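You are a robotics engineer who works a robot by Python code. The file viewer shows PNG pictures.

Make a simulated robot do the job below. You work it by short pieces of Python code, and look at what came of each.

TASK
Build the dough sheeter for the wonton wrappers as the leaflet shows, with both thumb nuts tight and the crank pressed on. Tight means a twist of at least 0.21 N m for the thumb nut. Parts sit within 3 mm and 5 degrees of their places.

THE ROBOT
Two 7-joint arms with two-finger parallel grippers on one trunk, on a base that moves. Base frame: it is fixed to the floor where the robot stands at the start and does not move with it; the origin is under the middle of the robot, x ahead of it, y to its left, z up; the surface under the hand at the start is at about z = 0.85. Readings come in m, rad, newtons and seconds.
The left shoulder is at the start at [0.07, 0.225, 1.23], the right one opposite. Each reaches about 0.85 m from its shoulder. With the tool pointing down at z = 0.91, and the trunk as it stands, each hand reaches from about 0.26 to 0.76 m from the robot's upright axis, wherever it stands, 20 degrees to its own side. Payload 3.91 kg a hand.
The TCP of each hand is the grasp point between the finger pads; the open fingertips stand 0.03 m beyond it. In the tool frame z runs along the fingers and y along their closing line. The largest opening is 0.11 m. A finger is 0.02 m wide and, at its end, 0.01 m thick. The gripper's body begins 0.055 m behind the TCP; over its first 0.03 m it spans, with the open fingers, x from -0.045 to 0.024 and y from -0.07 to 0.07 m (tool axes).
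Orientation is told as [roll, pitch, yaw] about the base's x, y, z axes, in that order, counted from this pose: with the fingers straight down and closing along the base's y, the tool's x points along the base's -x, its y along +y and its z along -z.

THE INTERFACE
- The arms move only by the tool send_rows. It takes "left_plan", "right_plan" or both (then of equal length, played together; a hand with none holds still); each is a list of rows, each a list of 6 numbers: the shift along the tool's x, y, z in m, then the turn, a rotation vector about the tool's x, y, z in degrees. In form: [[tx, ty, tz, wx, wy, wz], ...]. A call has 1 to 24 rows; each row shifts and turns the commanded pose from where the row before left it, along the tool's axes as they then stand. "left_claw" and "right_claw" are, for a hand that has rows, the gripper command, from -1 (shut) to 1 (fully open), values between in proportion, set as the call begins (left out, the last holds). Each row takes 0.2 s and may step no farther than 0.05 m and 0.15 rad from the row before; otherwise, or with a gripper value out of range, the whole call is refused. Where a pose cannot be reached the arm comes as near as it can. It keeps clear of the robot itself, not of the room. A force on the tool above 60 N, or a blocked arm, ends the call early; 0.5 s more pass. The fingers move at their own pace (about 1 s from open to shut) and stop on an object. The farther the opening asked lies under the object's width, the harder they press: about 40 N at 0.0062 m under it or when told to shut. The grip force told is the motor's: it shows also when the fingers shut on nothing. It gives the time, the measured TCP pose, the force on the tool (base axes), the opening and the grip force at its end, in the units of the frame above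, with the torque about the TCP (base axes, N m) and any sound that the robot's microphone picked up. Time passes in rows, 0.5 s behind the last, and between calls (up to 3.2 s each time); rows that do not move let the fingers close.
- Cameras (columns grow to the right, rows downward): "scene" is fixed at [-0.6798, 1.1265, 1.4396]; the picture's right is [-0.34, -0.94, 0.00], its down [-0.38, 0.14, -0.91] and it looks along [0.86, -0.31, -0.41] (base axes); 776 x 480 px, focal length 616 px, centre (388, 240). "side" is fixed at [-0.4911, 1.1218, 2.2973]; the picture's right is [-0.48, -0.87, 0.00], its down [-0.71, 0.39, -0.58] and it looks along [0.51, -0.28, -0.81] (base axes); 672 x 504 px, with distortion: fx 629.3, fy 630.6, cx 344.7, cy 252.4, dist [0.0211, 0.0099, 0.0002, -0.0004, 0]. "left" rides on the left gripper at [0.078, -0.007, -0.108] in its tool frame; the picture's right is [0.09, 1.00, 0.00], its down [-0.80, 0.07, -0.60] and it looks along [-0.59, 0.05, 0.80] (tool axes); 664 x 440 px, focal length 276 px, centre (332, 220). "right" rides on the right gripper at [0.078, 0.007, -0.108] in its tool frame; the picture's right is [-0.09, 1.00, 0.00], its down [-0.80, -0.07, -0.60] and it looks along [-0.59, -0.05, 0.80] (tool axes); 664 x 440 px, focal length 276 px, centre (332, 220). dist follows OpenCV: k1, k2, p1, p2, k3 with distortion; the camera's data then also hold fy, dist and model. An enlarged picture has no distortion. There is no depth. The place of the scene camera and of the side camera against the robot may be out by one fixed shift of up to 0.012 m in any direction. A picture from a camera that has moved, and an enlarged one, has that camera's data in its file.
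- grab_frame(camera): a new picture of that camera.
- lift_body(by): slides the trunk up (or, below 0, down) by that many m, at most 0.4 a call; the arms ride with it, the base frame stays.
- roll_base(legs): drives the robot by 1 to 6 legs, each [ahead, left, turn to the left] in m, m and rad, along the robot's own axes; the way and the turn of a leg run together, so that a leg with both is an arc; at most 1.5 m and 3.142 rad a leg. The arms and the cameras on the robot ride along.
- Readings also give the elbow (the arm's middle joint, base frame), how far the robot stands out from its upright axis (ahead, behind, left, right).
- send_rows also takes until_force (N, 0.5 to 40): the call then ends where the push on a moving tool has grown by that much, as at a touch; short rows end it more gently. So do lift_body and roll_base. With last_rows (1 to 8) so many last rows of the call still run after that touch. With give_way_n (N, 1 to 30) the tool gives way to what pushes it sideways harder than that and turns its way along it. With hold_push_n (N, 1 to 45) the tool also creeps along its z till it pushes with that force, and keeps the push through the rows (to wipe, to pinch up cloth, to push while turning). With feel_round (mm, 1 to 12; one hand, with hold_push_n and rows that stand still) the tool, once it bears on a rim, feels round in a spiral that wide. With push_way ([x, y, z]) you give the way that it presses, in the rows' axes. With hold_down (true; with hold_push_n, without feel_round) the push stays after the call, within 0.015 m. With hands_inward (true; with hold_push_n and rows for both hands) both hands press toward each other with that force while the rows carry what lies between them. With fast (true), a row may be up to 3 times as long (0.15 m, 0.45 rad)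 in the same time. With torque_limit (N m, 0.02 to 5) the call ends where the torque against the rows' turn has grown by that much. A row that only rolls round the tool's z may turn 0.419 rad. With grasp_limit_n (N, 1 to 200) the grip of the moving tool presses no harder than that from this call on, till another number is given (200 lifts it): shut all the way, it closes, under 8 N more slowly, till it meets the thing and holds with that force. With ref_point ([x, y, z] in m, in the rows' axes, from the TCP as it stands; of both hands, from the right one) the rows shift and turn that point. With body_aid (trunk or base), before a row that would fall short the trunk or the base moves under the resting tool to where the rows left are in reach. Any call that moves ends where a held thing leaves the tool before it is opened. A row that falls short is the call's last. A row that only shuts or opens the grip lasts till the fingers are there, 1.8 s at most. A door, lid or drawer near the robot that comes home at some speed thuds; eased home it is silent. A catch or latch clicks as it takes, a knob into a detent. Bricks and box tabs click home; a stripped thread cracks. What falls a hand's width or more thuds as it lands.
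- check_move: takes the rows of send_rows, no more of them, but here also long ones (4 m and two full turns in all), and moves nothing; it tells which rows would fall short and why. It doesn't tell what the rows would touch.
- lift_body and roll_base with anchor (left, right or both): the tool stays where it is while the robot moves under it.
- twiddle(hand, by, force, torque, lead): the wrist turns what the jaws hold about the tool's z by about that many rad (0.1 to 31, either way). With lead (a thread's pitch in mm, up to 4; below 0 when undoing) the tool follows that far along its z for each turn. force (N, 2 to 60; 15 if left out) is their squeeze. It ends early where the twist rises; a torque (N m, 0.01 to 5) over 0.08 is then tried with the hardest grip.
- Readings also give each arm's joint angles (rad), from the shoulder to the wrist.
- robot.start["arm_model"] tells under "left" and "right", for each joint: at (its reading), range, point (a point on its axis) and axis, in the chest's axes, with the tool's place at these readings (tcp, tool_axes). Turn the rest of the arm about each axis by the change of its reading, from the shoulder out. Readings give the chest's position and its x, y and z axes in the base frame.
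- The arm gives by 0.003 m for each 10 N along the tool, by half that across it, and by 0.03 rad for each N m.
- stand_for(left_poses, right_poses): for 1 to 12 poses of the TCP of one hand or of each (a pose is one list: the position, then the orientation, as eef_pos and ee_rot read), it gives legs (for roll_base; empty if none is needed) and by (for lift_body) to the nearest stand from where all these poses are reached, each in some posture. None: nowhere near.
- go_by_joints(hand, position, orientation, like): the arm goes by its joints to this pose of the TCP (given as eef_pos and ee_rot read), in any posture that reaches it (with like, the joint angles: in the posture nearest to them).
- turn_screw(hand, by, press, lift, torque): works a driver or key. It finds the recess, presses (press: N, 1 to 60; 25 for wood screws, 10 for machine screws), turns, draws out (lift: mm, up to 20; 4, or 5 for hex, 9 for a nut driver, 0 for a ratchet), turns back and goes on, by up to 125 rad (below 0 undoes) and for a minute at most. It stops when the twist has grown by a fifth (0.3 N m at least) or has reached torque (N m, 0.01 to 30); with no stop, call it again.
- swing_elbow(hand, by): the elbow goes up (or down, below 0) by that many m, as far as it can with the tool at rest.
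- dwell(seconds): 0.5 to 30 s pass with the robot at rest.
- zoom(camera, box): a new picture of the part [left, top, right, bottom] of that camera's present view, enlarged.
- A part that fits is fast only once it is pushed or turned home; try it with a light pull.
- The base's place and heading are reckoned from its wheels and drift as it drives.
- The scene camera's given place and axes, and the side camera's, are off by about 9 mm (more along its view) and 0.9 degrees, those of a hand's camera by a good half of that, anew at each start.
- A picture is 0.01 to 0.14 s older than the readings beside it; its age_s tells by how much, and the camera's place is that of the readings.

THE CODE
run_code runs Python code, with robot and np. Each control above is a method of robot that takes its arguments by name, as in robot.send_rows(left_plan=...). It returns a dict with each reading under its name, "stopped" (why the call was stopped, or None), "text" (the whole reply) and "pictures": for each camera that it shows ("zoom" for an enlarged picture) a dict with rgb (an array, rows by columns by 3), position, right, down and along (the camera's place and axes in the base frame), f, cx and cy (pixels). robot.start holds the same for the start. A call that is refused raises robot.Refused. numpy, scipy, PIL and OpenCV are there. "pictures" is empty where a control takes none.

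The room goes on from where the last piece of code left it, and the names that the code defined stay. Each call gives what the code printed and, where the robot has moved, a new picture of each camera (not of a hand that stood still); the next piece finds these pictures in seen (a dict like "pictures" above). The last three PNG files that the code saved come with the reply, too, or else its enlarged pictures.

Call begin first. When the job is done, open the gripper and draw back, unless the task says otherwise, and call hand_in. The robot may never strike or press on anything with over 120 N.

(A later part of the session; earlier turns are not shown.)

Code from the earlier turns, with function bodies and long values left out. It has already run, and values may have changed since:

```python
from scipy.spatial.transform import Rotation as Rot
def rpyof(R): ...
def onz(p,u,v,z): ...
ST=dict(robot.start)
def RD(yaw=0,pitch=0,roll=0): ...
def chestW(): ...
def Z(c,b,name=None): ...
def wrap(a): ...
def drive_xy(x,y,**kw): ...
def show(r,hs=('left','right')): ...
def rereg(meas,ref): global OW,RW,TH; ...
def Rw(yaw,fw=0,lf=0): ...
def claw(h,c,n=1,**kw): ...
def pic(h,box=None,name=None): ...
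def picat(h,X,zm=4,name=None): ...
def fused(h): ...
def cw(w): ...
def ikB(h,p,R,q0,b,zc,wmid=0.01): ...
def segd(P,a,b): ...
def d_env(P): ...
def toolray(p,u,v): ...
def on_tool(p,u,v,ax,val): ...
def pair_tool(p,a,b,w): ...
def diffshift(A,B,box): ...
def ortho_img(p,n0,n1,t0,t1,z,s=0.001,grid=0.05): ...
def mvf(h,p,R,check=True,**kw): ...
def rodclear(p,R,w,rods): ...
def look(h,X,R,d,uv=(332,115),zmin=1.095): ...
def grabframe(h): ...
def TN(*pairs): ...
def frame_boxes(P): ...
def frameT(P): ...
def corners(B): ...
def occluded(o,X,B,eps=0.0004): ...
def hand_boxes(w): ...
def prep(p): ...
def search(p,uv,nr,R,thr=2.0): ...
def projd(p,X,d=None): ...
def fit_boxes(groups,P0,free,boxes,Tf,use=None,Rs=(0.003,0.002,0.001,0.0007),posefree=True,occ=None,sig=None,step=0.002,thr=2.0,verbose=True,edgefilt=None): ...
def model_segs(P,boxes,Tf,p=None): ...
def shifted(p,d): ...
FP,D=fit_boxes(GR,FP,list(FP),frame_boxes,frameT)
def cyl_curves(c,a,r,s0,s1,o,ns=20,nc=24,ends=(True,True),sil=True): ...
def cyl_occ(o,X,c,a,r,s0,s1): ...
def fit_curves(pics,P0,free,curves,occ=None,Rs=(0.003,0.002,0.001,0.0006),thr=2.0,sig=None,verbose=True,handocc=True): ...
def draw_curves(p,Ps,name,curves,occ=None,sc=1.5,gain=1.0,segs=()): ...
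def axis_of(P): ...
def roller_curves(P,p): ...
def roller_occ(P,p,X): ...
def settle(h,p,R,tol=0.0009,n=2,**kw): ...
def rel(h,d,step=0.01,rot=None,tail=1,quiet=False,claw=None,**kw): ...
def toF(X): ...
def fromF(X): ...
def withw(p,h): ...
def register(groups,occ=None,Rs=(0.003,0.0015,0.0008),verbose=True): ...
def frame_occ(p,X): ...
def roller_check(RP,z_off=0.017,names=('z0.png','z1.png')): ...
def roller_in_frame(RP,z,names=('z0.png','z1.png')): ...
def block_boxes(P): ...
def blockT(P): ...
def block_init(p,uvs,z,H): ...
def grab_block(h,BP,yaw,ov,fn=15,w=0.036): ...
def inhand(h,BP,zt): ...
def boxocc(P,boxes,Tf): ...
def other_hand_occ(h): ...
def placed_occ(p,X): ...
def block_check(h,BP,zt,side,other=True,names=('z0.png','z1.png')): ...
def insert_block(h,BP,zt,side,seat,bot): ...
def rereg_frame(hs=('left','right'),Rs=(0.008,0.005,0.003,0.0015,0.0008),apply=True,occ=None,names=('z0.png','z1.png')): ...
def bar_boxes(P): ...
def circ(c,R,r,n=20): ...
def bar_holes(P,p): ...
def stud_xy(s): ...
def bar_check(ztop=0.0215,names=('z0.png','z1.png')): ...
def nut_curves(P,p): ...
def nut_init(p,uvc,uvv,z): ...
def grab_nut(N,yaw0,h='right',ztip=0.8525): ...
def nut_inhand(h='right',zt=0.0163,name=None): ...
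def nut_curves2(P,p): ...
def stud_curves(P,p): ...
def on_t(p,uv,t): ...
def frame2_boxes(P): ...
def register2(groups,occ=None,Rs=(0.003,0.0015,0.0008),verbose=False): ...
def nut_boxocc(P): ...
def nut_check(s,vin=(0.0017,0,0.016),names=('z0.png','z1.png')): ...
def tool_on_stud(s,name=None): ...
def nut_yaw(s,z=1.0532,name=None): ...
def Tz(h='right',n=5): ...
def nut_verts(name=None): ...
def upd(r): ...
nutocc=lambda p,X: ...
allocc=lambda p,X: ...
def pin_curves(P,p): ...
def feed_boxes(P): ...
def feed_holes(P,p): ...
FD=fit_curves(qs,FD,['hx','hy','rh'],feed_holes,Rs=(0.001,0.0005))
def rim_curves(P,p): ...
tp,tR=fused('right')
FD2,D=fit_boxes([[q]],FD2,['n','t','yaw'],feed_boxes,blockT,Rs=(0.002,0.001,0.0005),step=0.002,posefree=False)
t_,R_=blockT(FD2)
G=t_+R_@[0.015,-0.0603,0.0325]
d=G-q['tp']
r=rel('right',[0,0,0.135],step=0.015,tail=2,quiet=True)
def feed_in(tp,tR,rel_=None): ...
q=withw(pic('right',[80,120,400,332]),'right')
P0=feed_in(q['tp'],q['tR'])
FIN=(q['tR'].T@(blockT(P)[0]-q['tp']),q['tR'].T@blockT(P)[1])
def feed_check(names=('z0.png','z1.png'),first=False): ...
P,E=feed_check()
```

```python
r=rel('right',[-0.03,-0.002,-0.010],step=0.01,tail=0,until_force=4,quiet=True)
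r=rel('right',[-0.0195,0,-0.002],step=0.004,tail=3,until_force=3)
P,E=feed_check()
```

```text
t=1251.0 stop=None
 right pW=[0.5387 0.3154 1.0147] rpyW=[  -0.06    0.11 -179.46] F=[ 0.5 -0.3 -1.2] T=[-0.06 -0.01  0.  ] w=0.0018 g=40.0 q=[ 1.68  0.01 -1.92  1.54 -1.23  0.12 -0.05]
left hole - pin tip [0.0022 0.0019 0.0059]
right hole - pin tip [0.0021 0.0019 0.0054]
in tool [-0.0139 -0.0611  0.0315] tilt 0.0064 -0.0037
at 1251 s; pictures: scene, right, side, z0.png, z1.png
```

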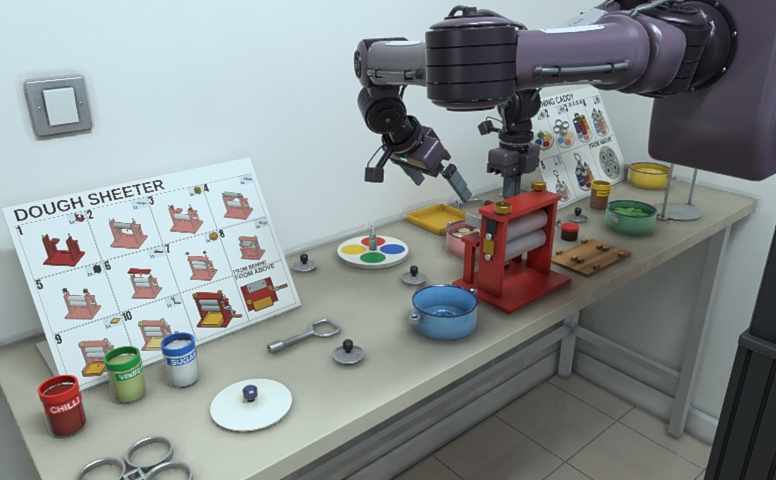

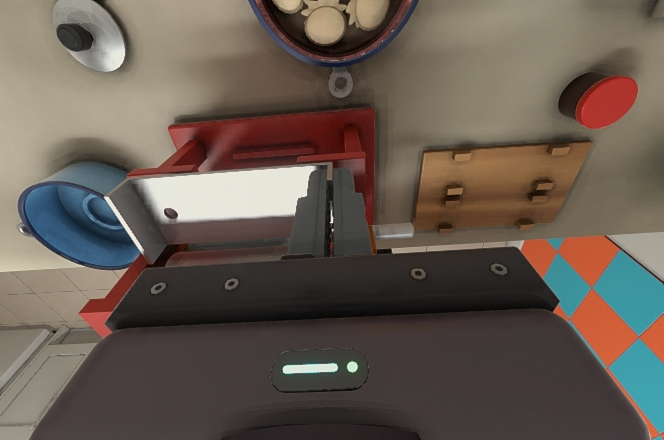

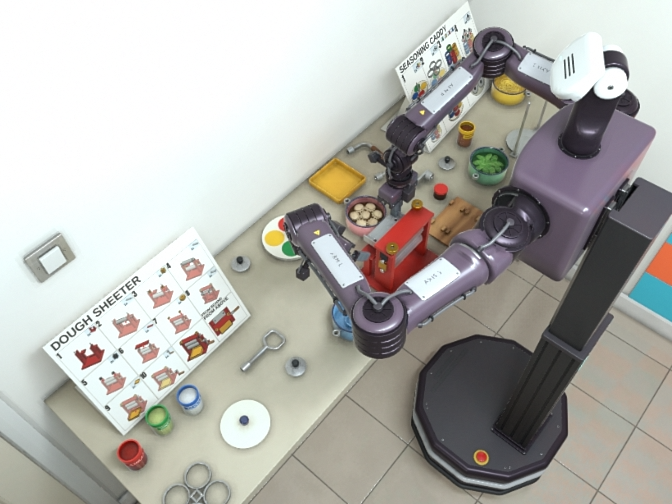

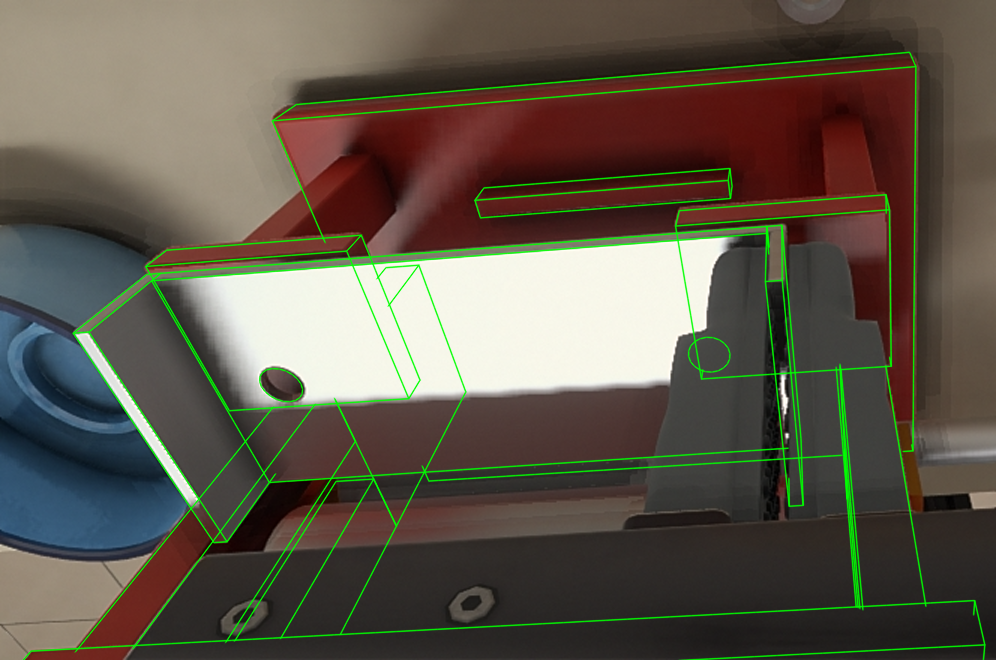

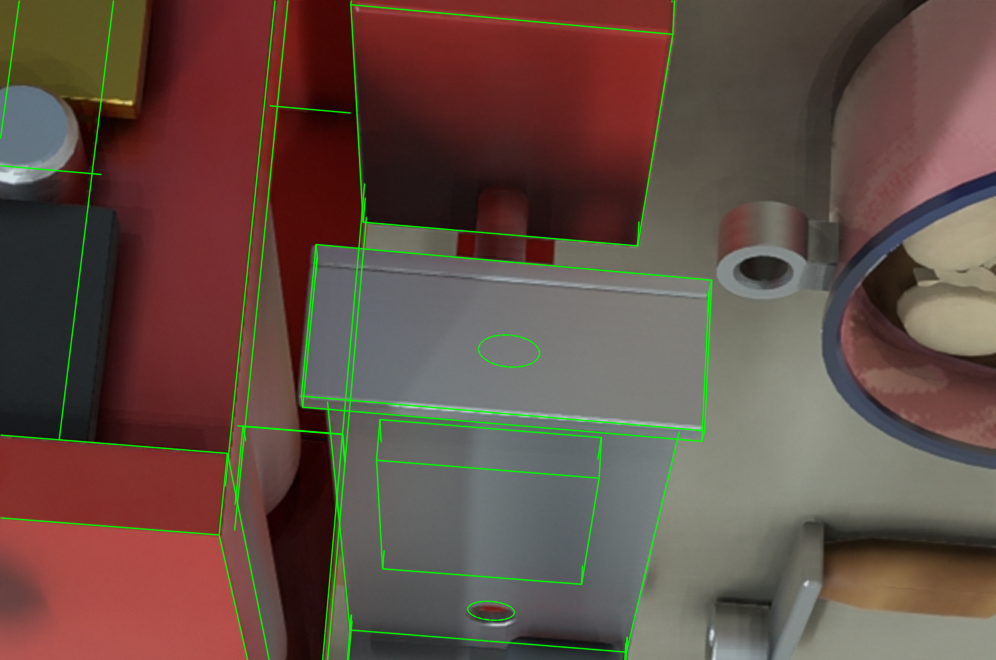

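```python
e=(E[1]+E[-1])/2
r=rel('right',[-e[0],-e[1],-0.003],step=0.002,tail=3,until_force=3)
for i in range(3):
    P,E=feed_check();e=(E[1]+E[-1])/2
    if np.abs(e[:2]).max()<0.0006: break
    r=rel('right',[-e[0]*0.8,-e[1]*0.8,0],tail=3,quiet=True)
```

```text
t=1252.4 stop=None
 right pW=[0.5359 0.3134 1.0123] rpyW=[  -0.06    0.11 -179.46] F=[ 0.4  0.3 -0.7] T=[-0.06 -0.02  0.02] w=0.0018 g=40.0 q=[ 1.68  0.02 -1.92  1.55 -1.22  0.11 -0.04]
left hole - pin tip [-0.0005  0.      0.004 ]
right hole - pin tip [-0.0003  0.      0.0042]
in tool [-0.0136 -0.061   0.0309] tilt -0.0025 -0.0069
at 1252 s; pictures: scene, side, z0.png, z1.png
```

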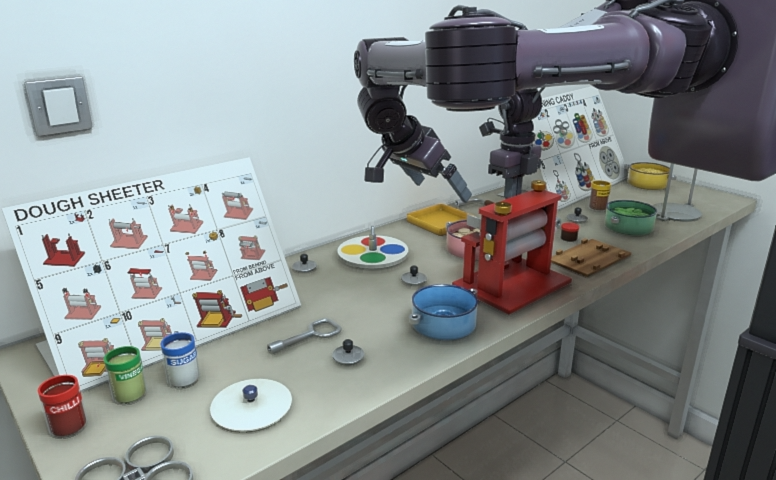

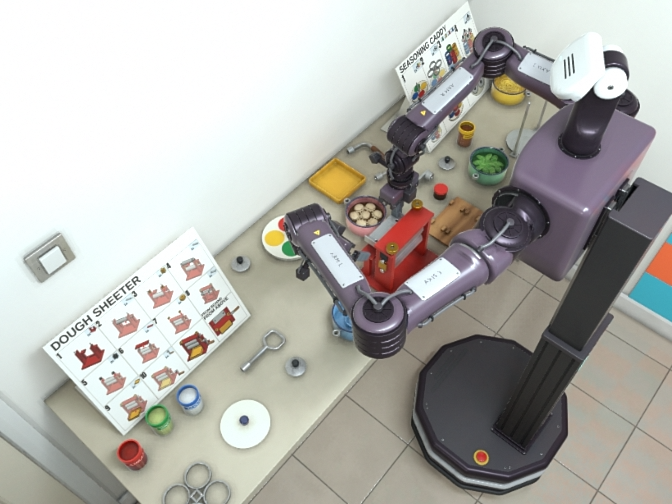

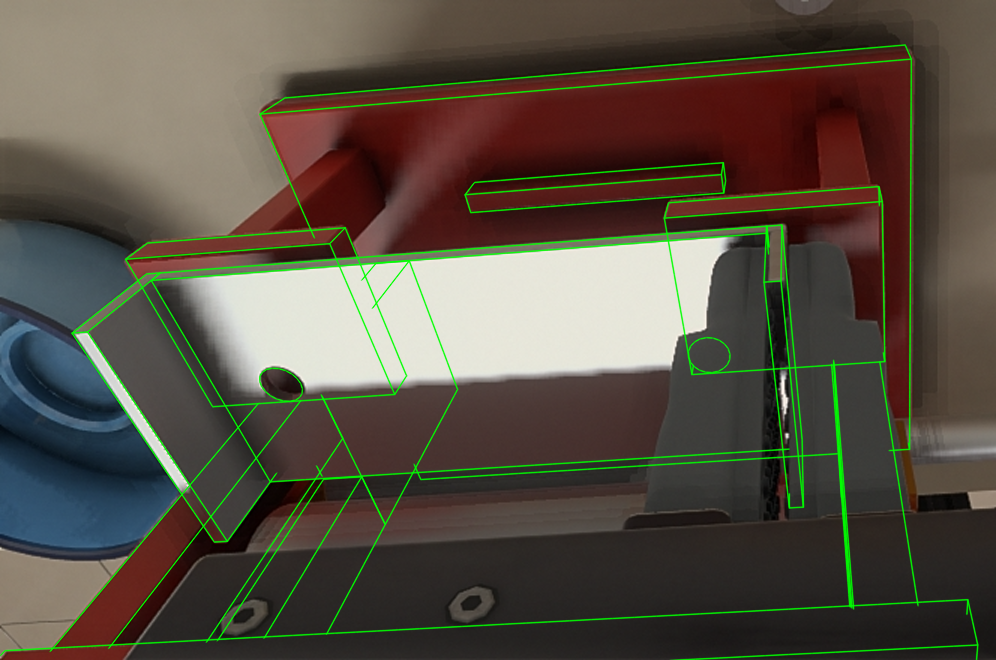

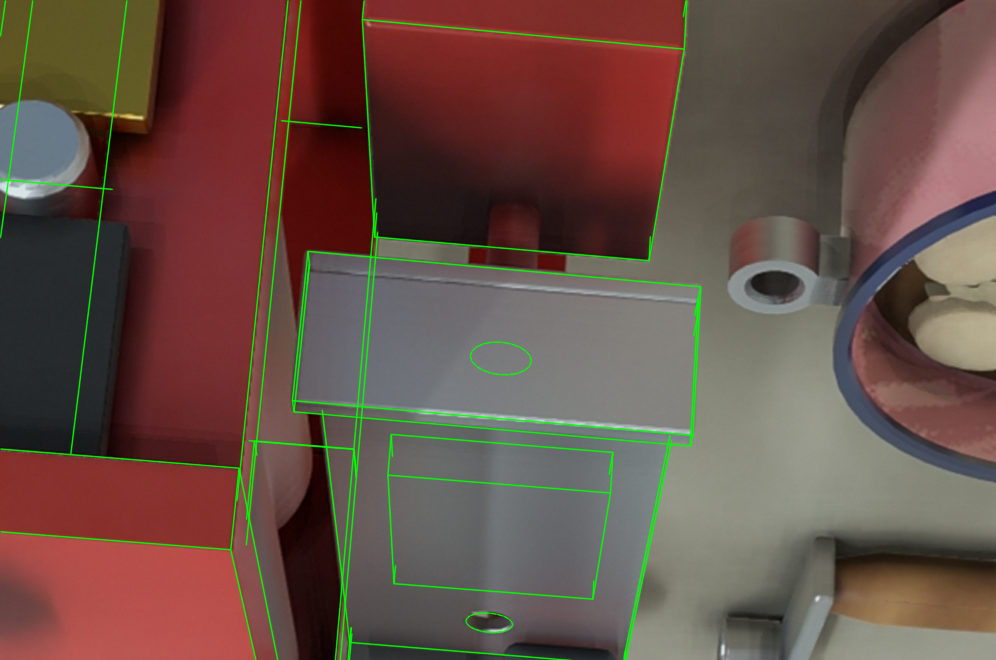

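```python
r=rel('right',[0.0003,0,-0.010],step=0.001,tail=1,until_force=3)
P,E=feed_check()
if not r['stopped']:
    e=(E[1]+E[-1])/2
    r=rel('right',[0,0,-0.0155-e[2]-0.002],step=0.001,tail=2,until_force=3)
    P,E=feed_check()
```

```text
t=1255.1 stop=None
 right pW=[0.5364 0.3146 1.0007] rpyW=[  -0.06    0.11 -179.4 ] F=[ 0.5 -0.6 -0.3] T=[-0.06 -0.02  0.01] w=0.0018 g=40.4 q=[ 1.66  0.   -1.95  1.53 -1.19  0.1  -0.05]
left hole - pin tip [-0.0002  0.0009 -0.0073]
right hole - pin tip [-0.0001  0.0009 -0.0078]
in tool [-0.0139 -0.0612  0.0315] tilt 0.0055 -0.0016
t=1257.9 stop=stopped in row 11 (right hand): the force on the tool changed by as much as was asked; the commanded pose now lies on the row's line, as far along as the tool got
 right pW=[0.536  0.3137 0.9942] rpyW=[  -0.06    0.11 -179.46] F=[-0.5 -0.5 -0.1] T=[-0.01  0.04 -0.01] w=0.0018 g=39.8 q=[ 1.65  0.   -1.96  1.52 -1.18  0.09 -0.05]
 >stopped in row 11 (right hand): the force on the tool changed by as much as was asked; the commanded pose now lies on the row's line, as far along as the tool got
left hole - pin tip [-0.0001  0.0001 -0.0149]
right hole - pin tip [-0.0001  0.0001 -0.0157]
in tool [-0.0138 -0.0611  0.0316] tilt 0.0092 -0.006
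at 1258 s; pictures: scene, right, side, z0.png, z1.png
```

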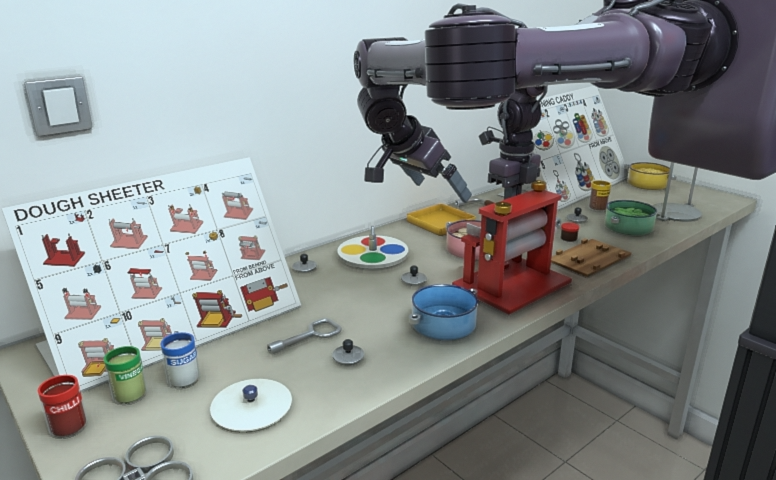

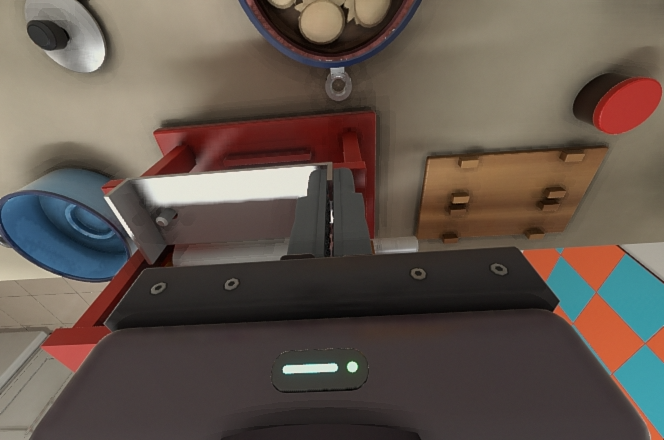

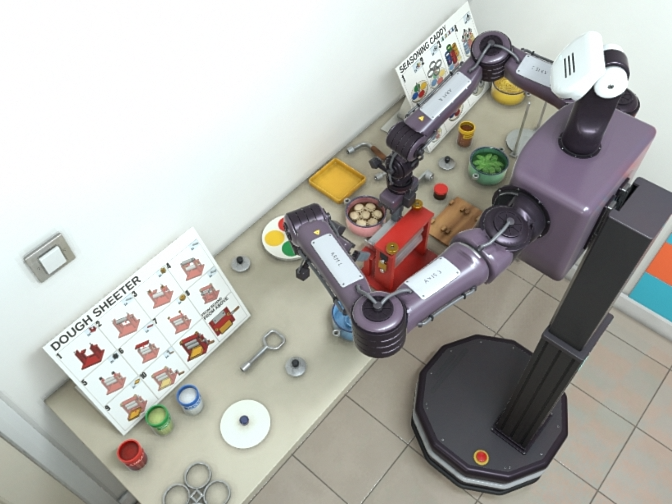

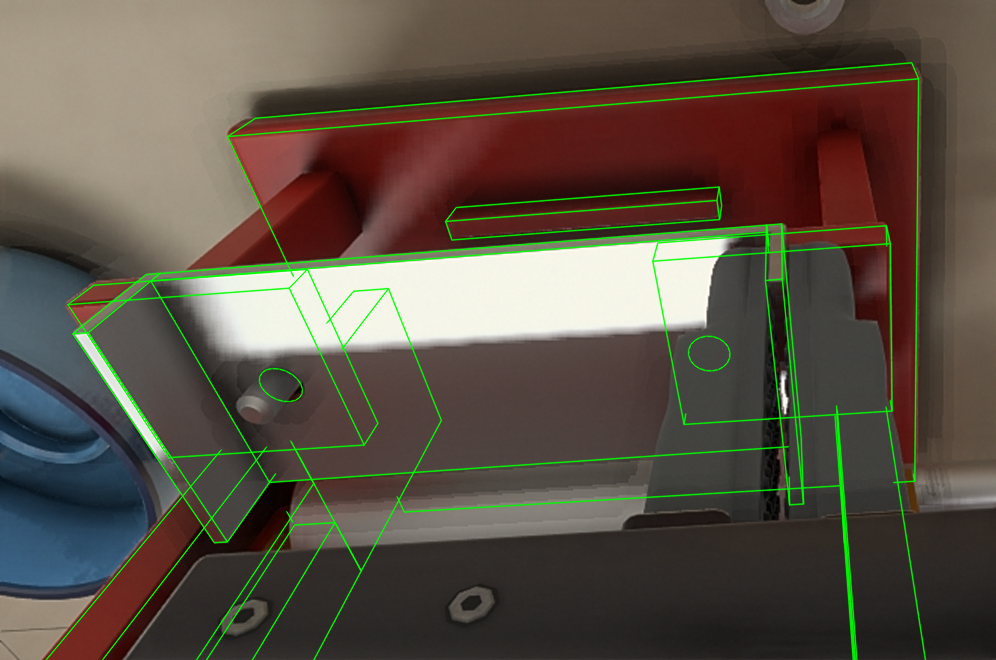

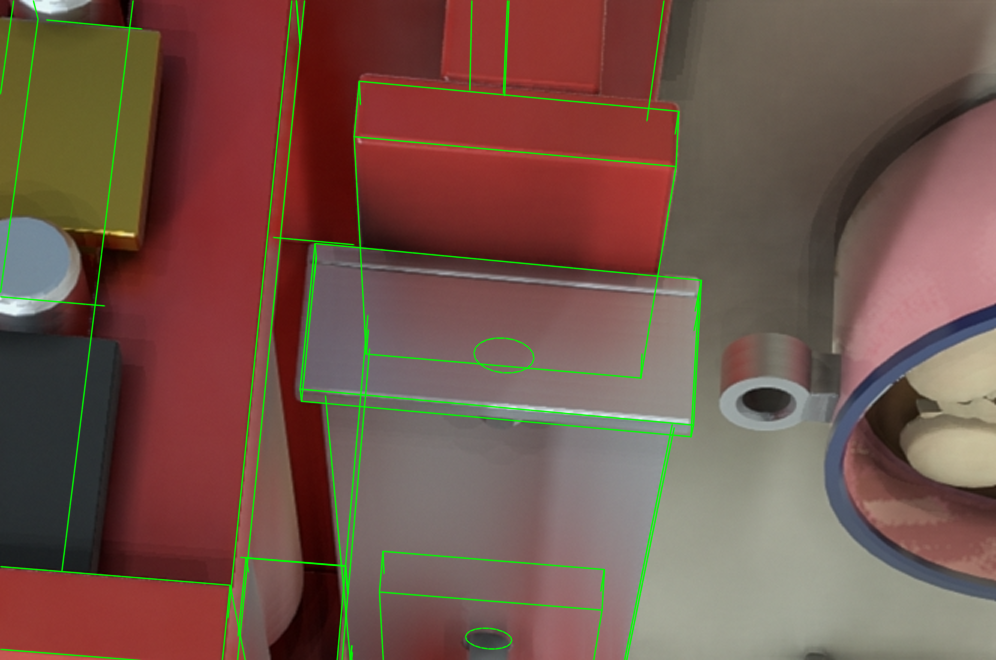

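```python
r=claw('right',cw(0.009),6);show(r,('right',))
r=rel('right',[0.004,0,0.004],step=0.002,tail=0,until_force=4,quiet=True)
r=rel('right',[0.004,0,0.03],step=0.005,tail=0,until_force=4)
FDP=dict(FD,n=fromF([0.056,0,0])[0],t=fromF([0.056,0,0])[1],z=0.9632,yaw=FP['yaw'],rx=0.,ry=0.)
feedocc=boxocc(FDP,feed_boxes,blockT)
allocc=lambda p,X:placed_occ(p,X)|nutocc(p,X)|feedocc(p,X)
rel('right',[0.01,0,0.07],step=0.02,tail=0,quiet=True)
mvf('right',[0.55,0.35,1.11],RD(180),tail=2,quiet=True)
q=withw(picat('right',[0.52,0.374,0.96],3),'right');draw_curves(q,[FDP],'z0.png',feed_holes,segs=model_segs(FDP,feed_boxes,blockT,q),sc=1.3)
mvf('right',[0.72,0.23,1.06],Rw(0,15,0) if False else RD(90),tail=2,quiet=True,claw=1)
qt1=withw(picat('right',[0.815,0.24,0.86],2,'a.png'),'right')
```

```text
t=1259.6 stop=None
 right pW=[0.5366 0.3139 0.9945] rpyW=[   0.06    0.11 -179.46] F=[ 0.  -0.2 -0.4] T=[-0.02 -0.    0.01] w=0.0099 g=0.2 q=[ 1.65  0.   -1.96  1.52 -1.18  0.09 -0.05]
t=1262.3 stop=None
 right pW=[0.5435 0.3138 1.0276] rpyW=[  -0.06    0.11 -179.46] F=[-0.3  0.6  1. ] T=[ 0.05  0.04 -0.01] w=0.0099 g=0.1 q=[ 1.71  0.02 -1.91  1.54 -1.23  0.14 -0.06]
at 1269 s; pictures: scene, right, side, z0.png, a.png
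```

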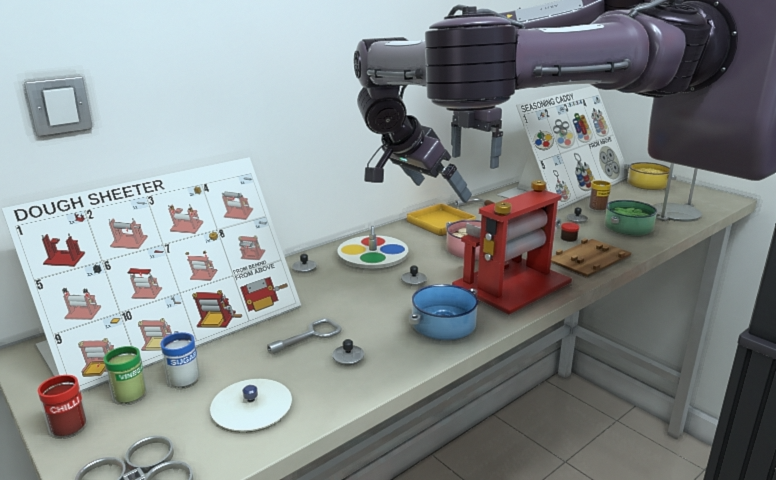

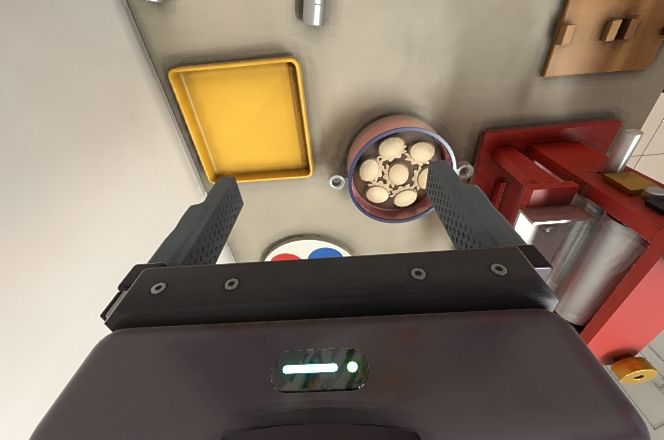

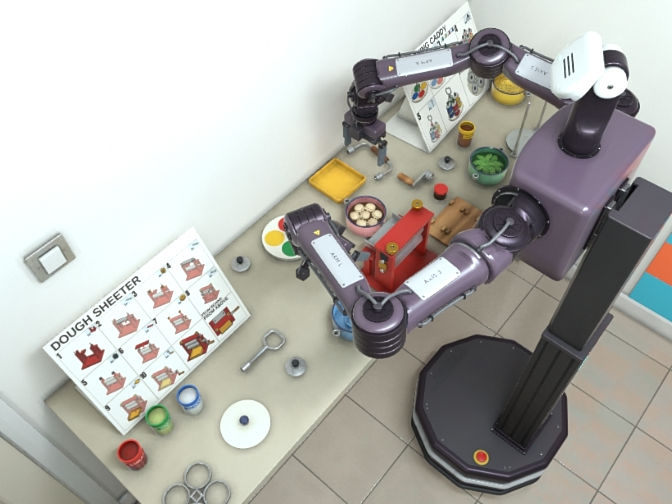

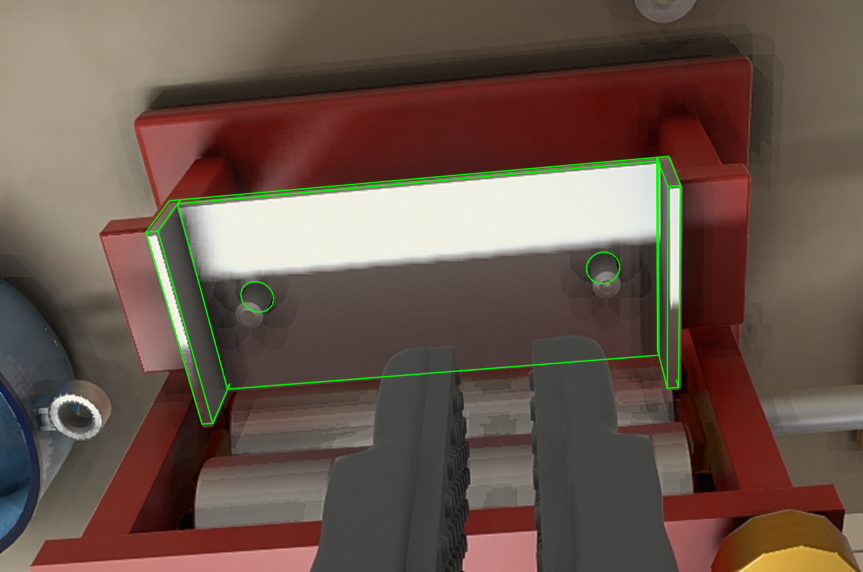

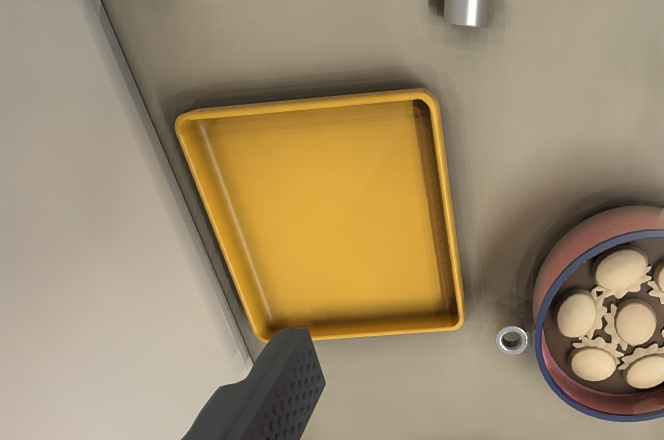

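```python
rel('left',[-0.02,0.10,0.04],step=0.03,quiet=True,tail=0)
mvf('right',[0.755,0.24,0.99],Rw(0,20,0),tail=3,quiet=True)
qt2=withw(picat('right',[0.815,0.24,0.86],1.6,'z0.png'),'right')
mvf('right',[0.70,0.24,0.99],Rw(0,35,0),tail=3,quiet=True)
qt3=withw(picat('right',[0.815,0.24,0.86],2.2,'z1.png'),'right')
Z('scene',[395,190,495,250],'z2.png')
```

```text
at 1276 s; pictures: scene, right, left, side, z0.png, z1.png, z2.png
```

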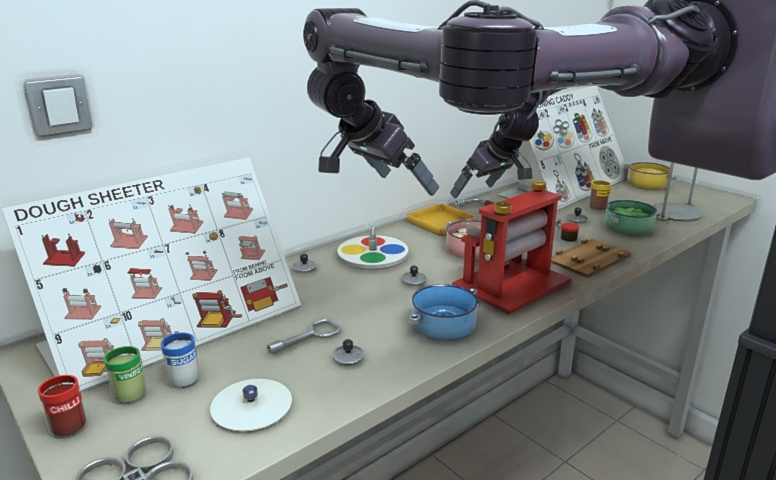

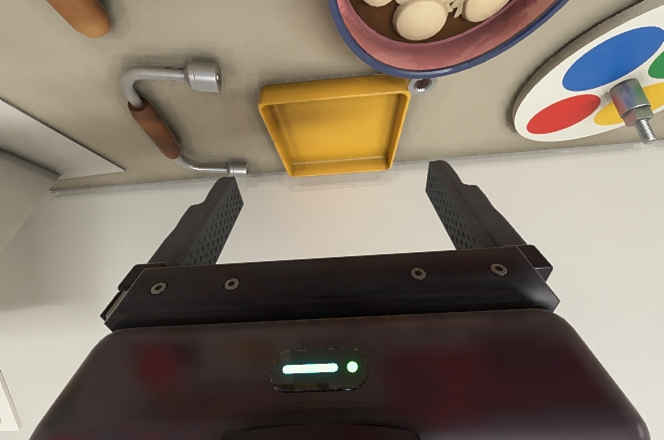

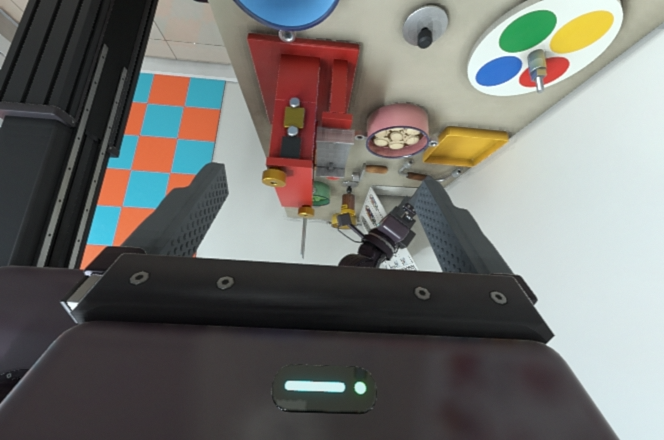

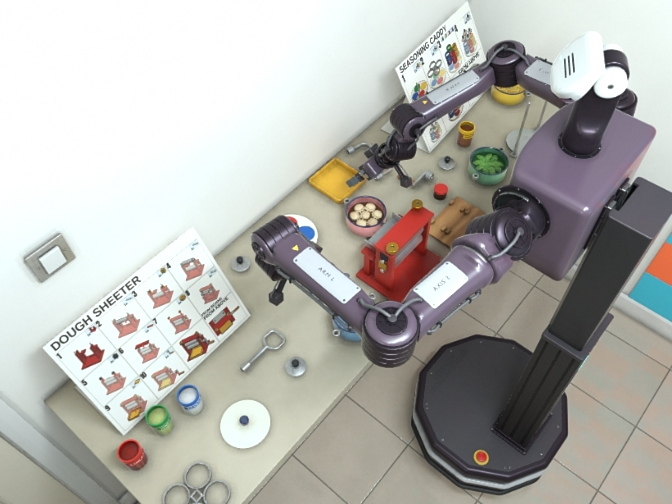

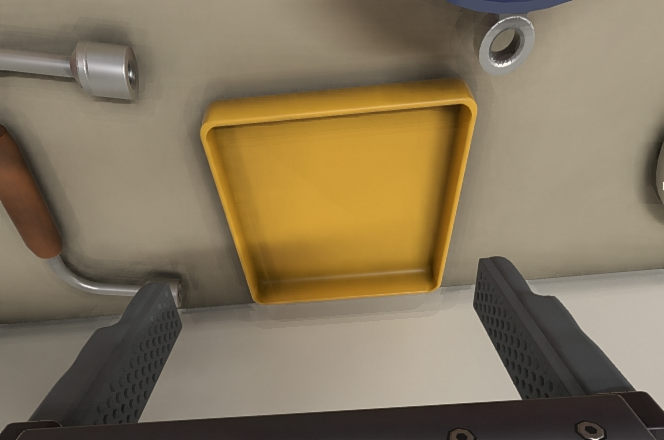

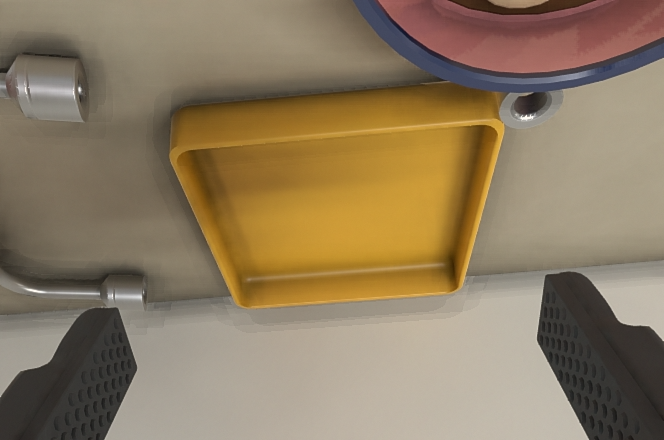

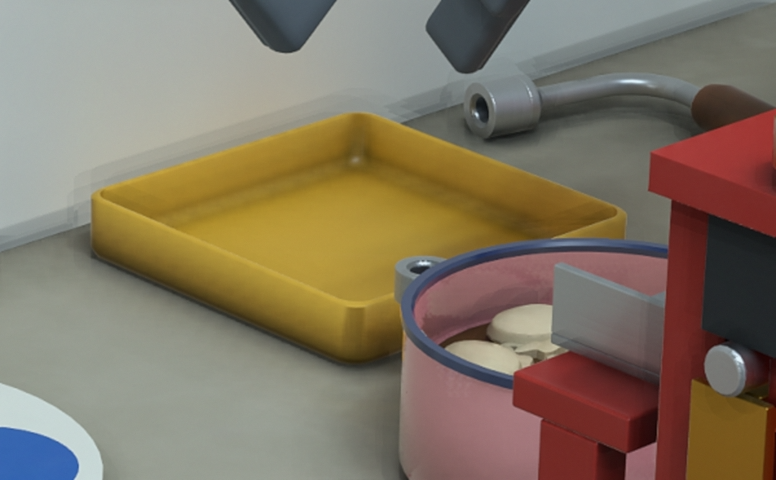

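```python
def tray_curves(P,p,n=24):
    t,R=blockT(P);o=R.T@(p['position']-t);X=[];T=[];V=[]
    for nr,d,L in(([1,0,0],P['a'],P['b']),([-1,0,0],P['a'],P['b']),([0,1,0],P['b'],P['a']),([0,-1,0],P['b'],P['a'])):
        nr=np.array(nr,float);tg=np.cross([0,0,1],nr);u=np.linspace(-1,1,n)[:,None]*(L-0.011)
        x=nr*d+u*tg;front=(o-nr*d)@nr>0.015
        X+=[x,x-nr*P['tw'],x-[0,0,P['H']]-nr*0.001];T+=[np.tile(tg,(n,1))]*3;V+=[np.full(n,(o-nr*d)@nr<0.0),np.full(n,front),np.full(n,front)]
    return t+np.vstack(X)@R.T,np.vstack(T)@R.T,np.concatenate(V)
for z in (0.865,0.87,0.875):
    print(z,np.array([onz(qt1,*uv,z)[:2] for uv in [(172,114),(437,86),(466,330),(258,344)]]).round(4).tolist(),np.array([onz(qt3,*uv,z)[:2] for uv in [(166,147),(507,117),(462,293),(237,309)]]).round(4).tolist())
```

```text
0.865 [[0.8788, 0.1819], [0.7455, 0.1813], [0.7479, 0.3133], [0.881, 0.3119]] [[0.7543, 0.1797], [0.755, 0.3105], [0.8903, 0.311], [0.8887, 0.1776]]
0.87 [[0.8761, 0.1815], [0.745, 0.1808], [0.7473, 0.3107], [0.8782, 0.3093]] [[0.7489, 0.1818], [0.7496, 0.3087], [0.881, 0.3092], [0.8794, 0.1797]]
0.875 [[0.8734, 0.1811], [0.7444, 0.1804], [0.7467, 0.3082], [0.8755, 0.3068]] [[0.7435, 0.1838], [0.7442, 0.307], [0.8717, 0.3075], [0.8702, 0.1818]]
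at 1276 s; pictures: none, as the robot has not moved
```

```python
TR=dict(n=0.8105,t=0.245,z=0.873,yaw=-0.01,a=0.064,b=0.063,tw=0.003,H=0.023,rx=0.,ry=0.)
TR=fit_curves([qt1,qt2,qt3],TR,['n','t','z','yaw','a','b','tw','H'],tray_curves,Rs=(0.002,0.0012,0.0006),thr=1.0,sig=dict(tw=0.0005,H=0.002))
for q,nm in zip((qt1,qt2,qt3),('z0.png','z1.png','z2.png')): draw_curves(q,[TR],nm,tray_curves,sc=1.5)
```

```text
{'n': 0.8119, 't': 0.2448, 'z': 0.8714, 'yaw': -0.0056, 'a': 0.0654, 'b': 0.0637, 'tw': 0.0036, 'H': 0.0212} n 237 med err mm 0.08
at 1276 s; pictures: z0.png, z1.png, z2.png
```

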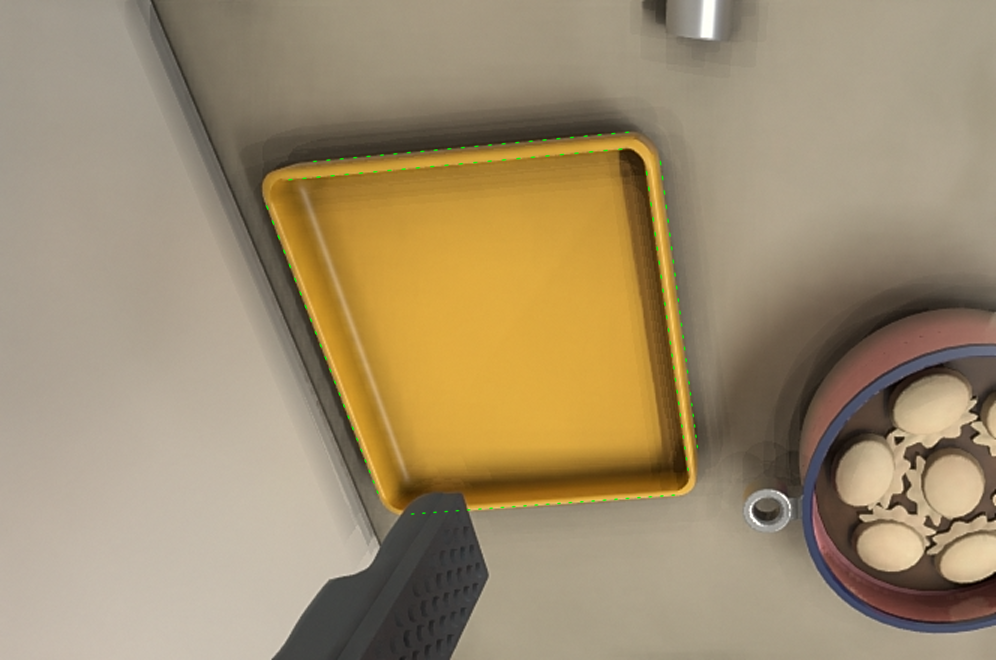

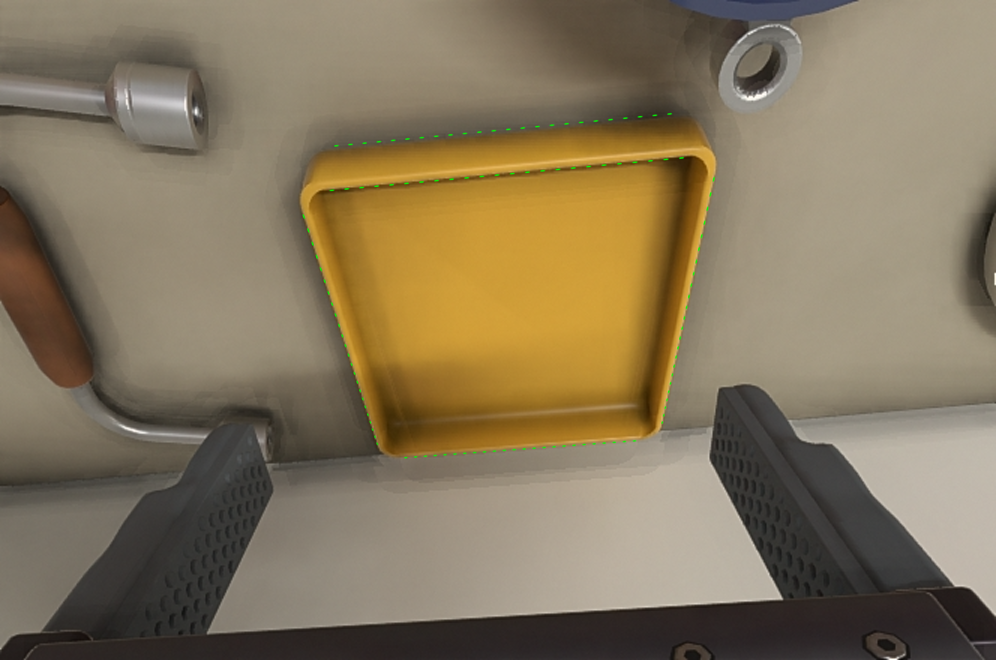

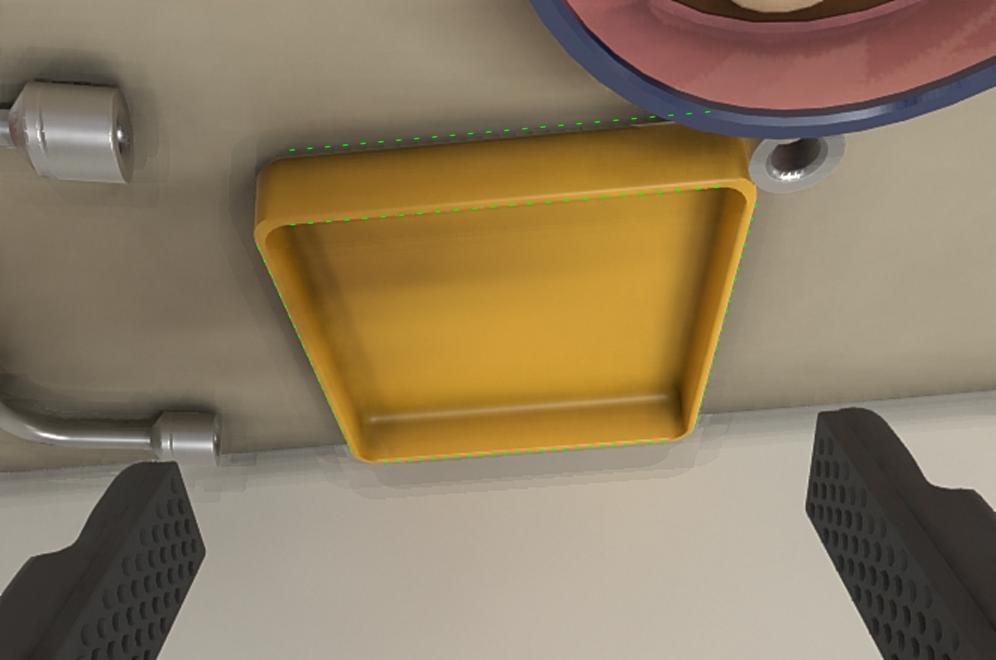

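```python
q0=np.array(ST['right_joint angles']);print(q0,chestW()[0])
RT=Rw(0,15,0)
zc=chestW()[0][2]
for b in [(0.11,0.253,0.006),(0.15,0.30,0.006),(0.19,0.33,0.006),(0.19,0.40,0.006)]:
    for p in ([0.762,0.1826,0.888],[0.762,0.1826,1.10]):
        q,e,m=ikB('right',np.array(p),RT,q0,np.array(b),zc);print(b,p,q.round(2),round(e,3),round(m,2))
for b in [(-0.06,0.40,0.006),(-0.06,0.48,0.006),(-0.12,0.48,0.006),(-0.15,0.45,0.006)]:
    for p in ([0.31,0.311,1.10],[0.31,0.311,0.905],[0.397,0.311,0.905]):
        q,e,m=ikB('right',np.array(p),RT,q0,np.array(b),zc);print(b,p,q.round(2),round(e,3),round(m,2))
```

```text
[ 1.422  0.274 -1.801  1.456 -1.009 -0.667  2.651] [0.1171 0.2574 1.3488]
(0.11, 0.253, 0.006) [0.762, 0.1826, 0.888] [ 1.07  0.03 -1.13  0.49 -0.96 -0.62  1.66] 0.001 0.43
(0.11, 0.253, 0.006) [0.762, 0.1826, 1.1] [ 1.74  0.15 -1.9   0.99 -1.23  0.11  2.45] 0.0 0.24
(0.15, 0.3, 0.006) [0.762, 0.1826, 0.888] [ 0.94  0.29 -1.08  0.93 -1.06 -0.72  1.8 ] 0.001 0.4
(0.15, 0.3, 0.006) [0.762, 0.1826, 1.1] [ 1.8   0.38 -1.93  1.33 -1.21  0.06  2.54] 0.0 0.26
(0.19, 0.33, 0.006) [0.762, 0.1826, 0.888] [ 0.94  0.48 -1.22  1.2  -1.1  -0.64  1.99] 0.0 0.37
(0.19, 0.33, 0.006) [0.762, 0.1826, 1.1] [ 1.85  0.54 -1.95  1.57 -1.2   0.01  2.61] 0.0 0.26
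(0.19, 0.4, 0.006) [0.762, 0.1826, 0.888] [ 0.96  0.64 -1.26  1.25 -1.06 -0.53  1.93] 0.0 0.41
(0.19, 0.4, 0.006) [0.762, 0.1826, 1.1] [ 1.85  0.72 -1.96  1.61 -1.2   0.    2.46] 0.0 0.26
(-0.06, 0.4, 0.006) [0.31, 0.311, 1.1] [ 1.61  0.72 -1.6   2.22 -1.47 -0.2   3.  ] 0.402 0.0
(-0.06, 0.4, 0.006) [0.31, 0.311, 0.905] [ 1.03  0.6  -1.65  1.92 -1.25 -0.79  2.79] 0.001 0.21
(-0.06, 0.4, 0.006) [0.397, 0.311, 0.905] [ 1.05  0.54 -1.54  1.65 -1.2  -0.68  2.55] 0.001 0.27
(-0.06, 0.48, 0.006) [0.31, 0.311, 1.1] [ 1.71  0.94 -1.69  2.38 -1.47 -0.2   3.  ] 0.052 0.0
(-0.06, 0.48, 0.006) [0.31, 0.311, 0.905] [ 0.82  0.91 -1.41  2.02 -1.14 -0.81  2.46] 0.001 0.32
(-0.06, 0.48, 0.006) [0.397, 0.311, 0.905] [ 0.98  0.79 -1.46  1.75 -1.12 -0.65  2.35] 0.0 0.35
(-0.12, 0.48, 0.006) [0.31, 0.311, 1.1] [ 1.99  0.81 -2.02  2.18 -1.24 -0.1   2.91] 0.001 0.09
(-0.12, 0.48, 0.006) [0.31, 0.311, 0.905] [ 0.95  0.83 -1.45  1.84 -1.13 -0.69  2.39] 0.001 0.34
(-0.12, 0.48, 0.006) [0.397, 0.311, 0.905] [ 1.03  0.68 -1.43  1.52 -1.11 -0.57  2.24] 0.0 0.36
(-0.15, 0.45, 0.006) [0.31, 0.311, 1.1] [ 1.96  0.67 -2.    2.04 -1.22 -0.07  2.92] 0.001 0.09
(-0.15, 0.45, 0.006) [0.31, 0.311, 0.905] [ 1.02  0.69 -1.49  1.71 -1.15 -0.66  2.42] 0.001 0.32
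(-0.15, 0.45, 0.006) [0.397, 0.311, 0.905] [ 1.05  0.54 -1.4   1.36 -1.13 -0.57  2.2 ] 0.0 0.34
at 1276 s; pictures: none, as the robot has not moved
```

```python
mvf('right',[0.70,0.17,1.02],Rw(0,15,0),tail=0,quiet=True)
r=drive_xy(0.18,0.37)
mvf('right',[0.79,0.245,1.0],RD(90),tail=4,quiet=True)
qt4=withw(picat('right',[0.812,0.245,0.87],2),'right')
mvf('right',[0.785,0.245,1.0],RD(10),tail=4,quiet=True)
qt5=withw(picat('right',[0.812,0.245,0.87],2),'right')
for q,nm in zip((qt4,qt5),('z0.png','z1.png')):
    P=fit_curves([q],TR,['n','t','yaw'],tray_curves,Rs=(0.004,0.002,0.001),thr=1.0,verbose=False)
    P=fit_curves([q],P,['n','t','yaw','a','b'],tray_curves,Rs=(0.0012,0.0006),thr=1.0)
    draw_curves(q,[P],nm,tray_curves,sc=1.5)
```

```text
base [ 0.1814  0.3697 -0.0042] None
{'n': 0.8128, 't': 0.2458, 'yaw': -0.0069, 'a': 0.0652, 'b': 0.0641} n 98 med err mm 0.03
{'n': 0.8115, 't': 0.2458, 'yaw': -0.0057, 'a': 0.0653, 'b': 0.0637} n 101 med err mm 0.04
at 1287 s; pictures: scene, right, left, side, z0.png, z1.png
```

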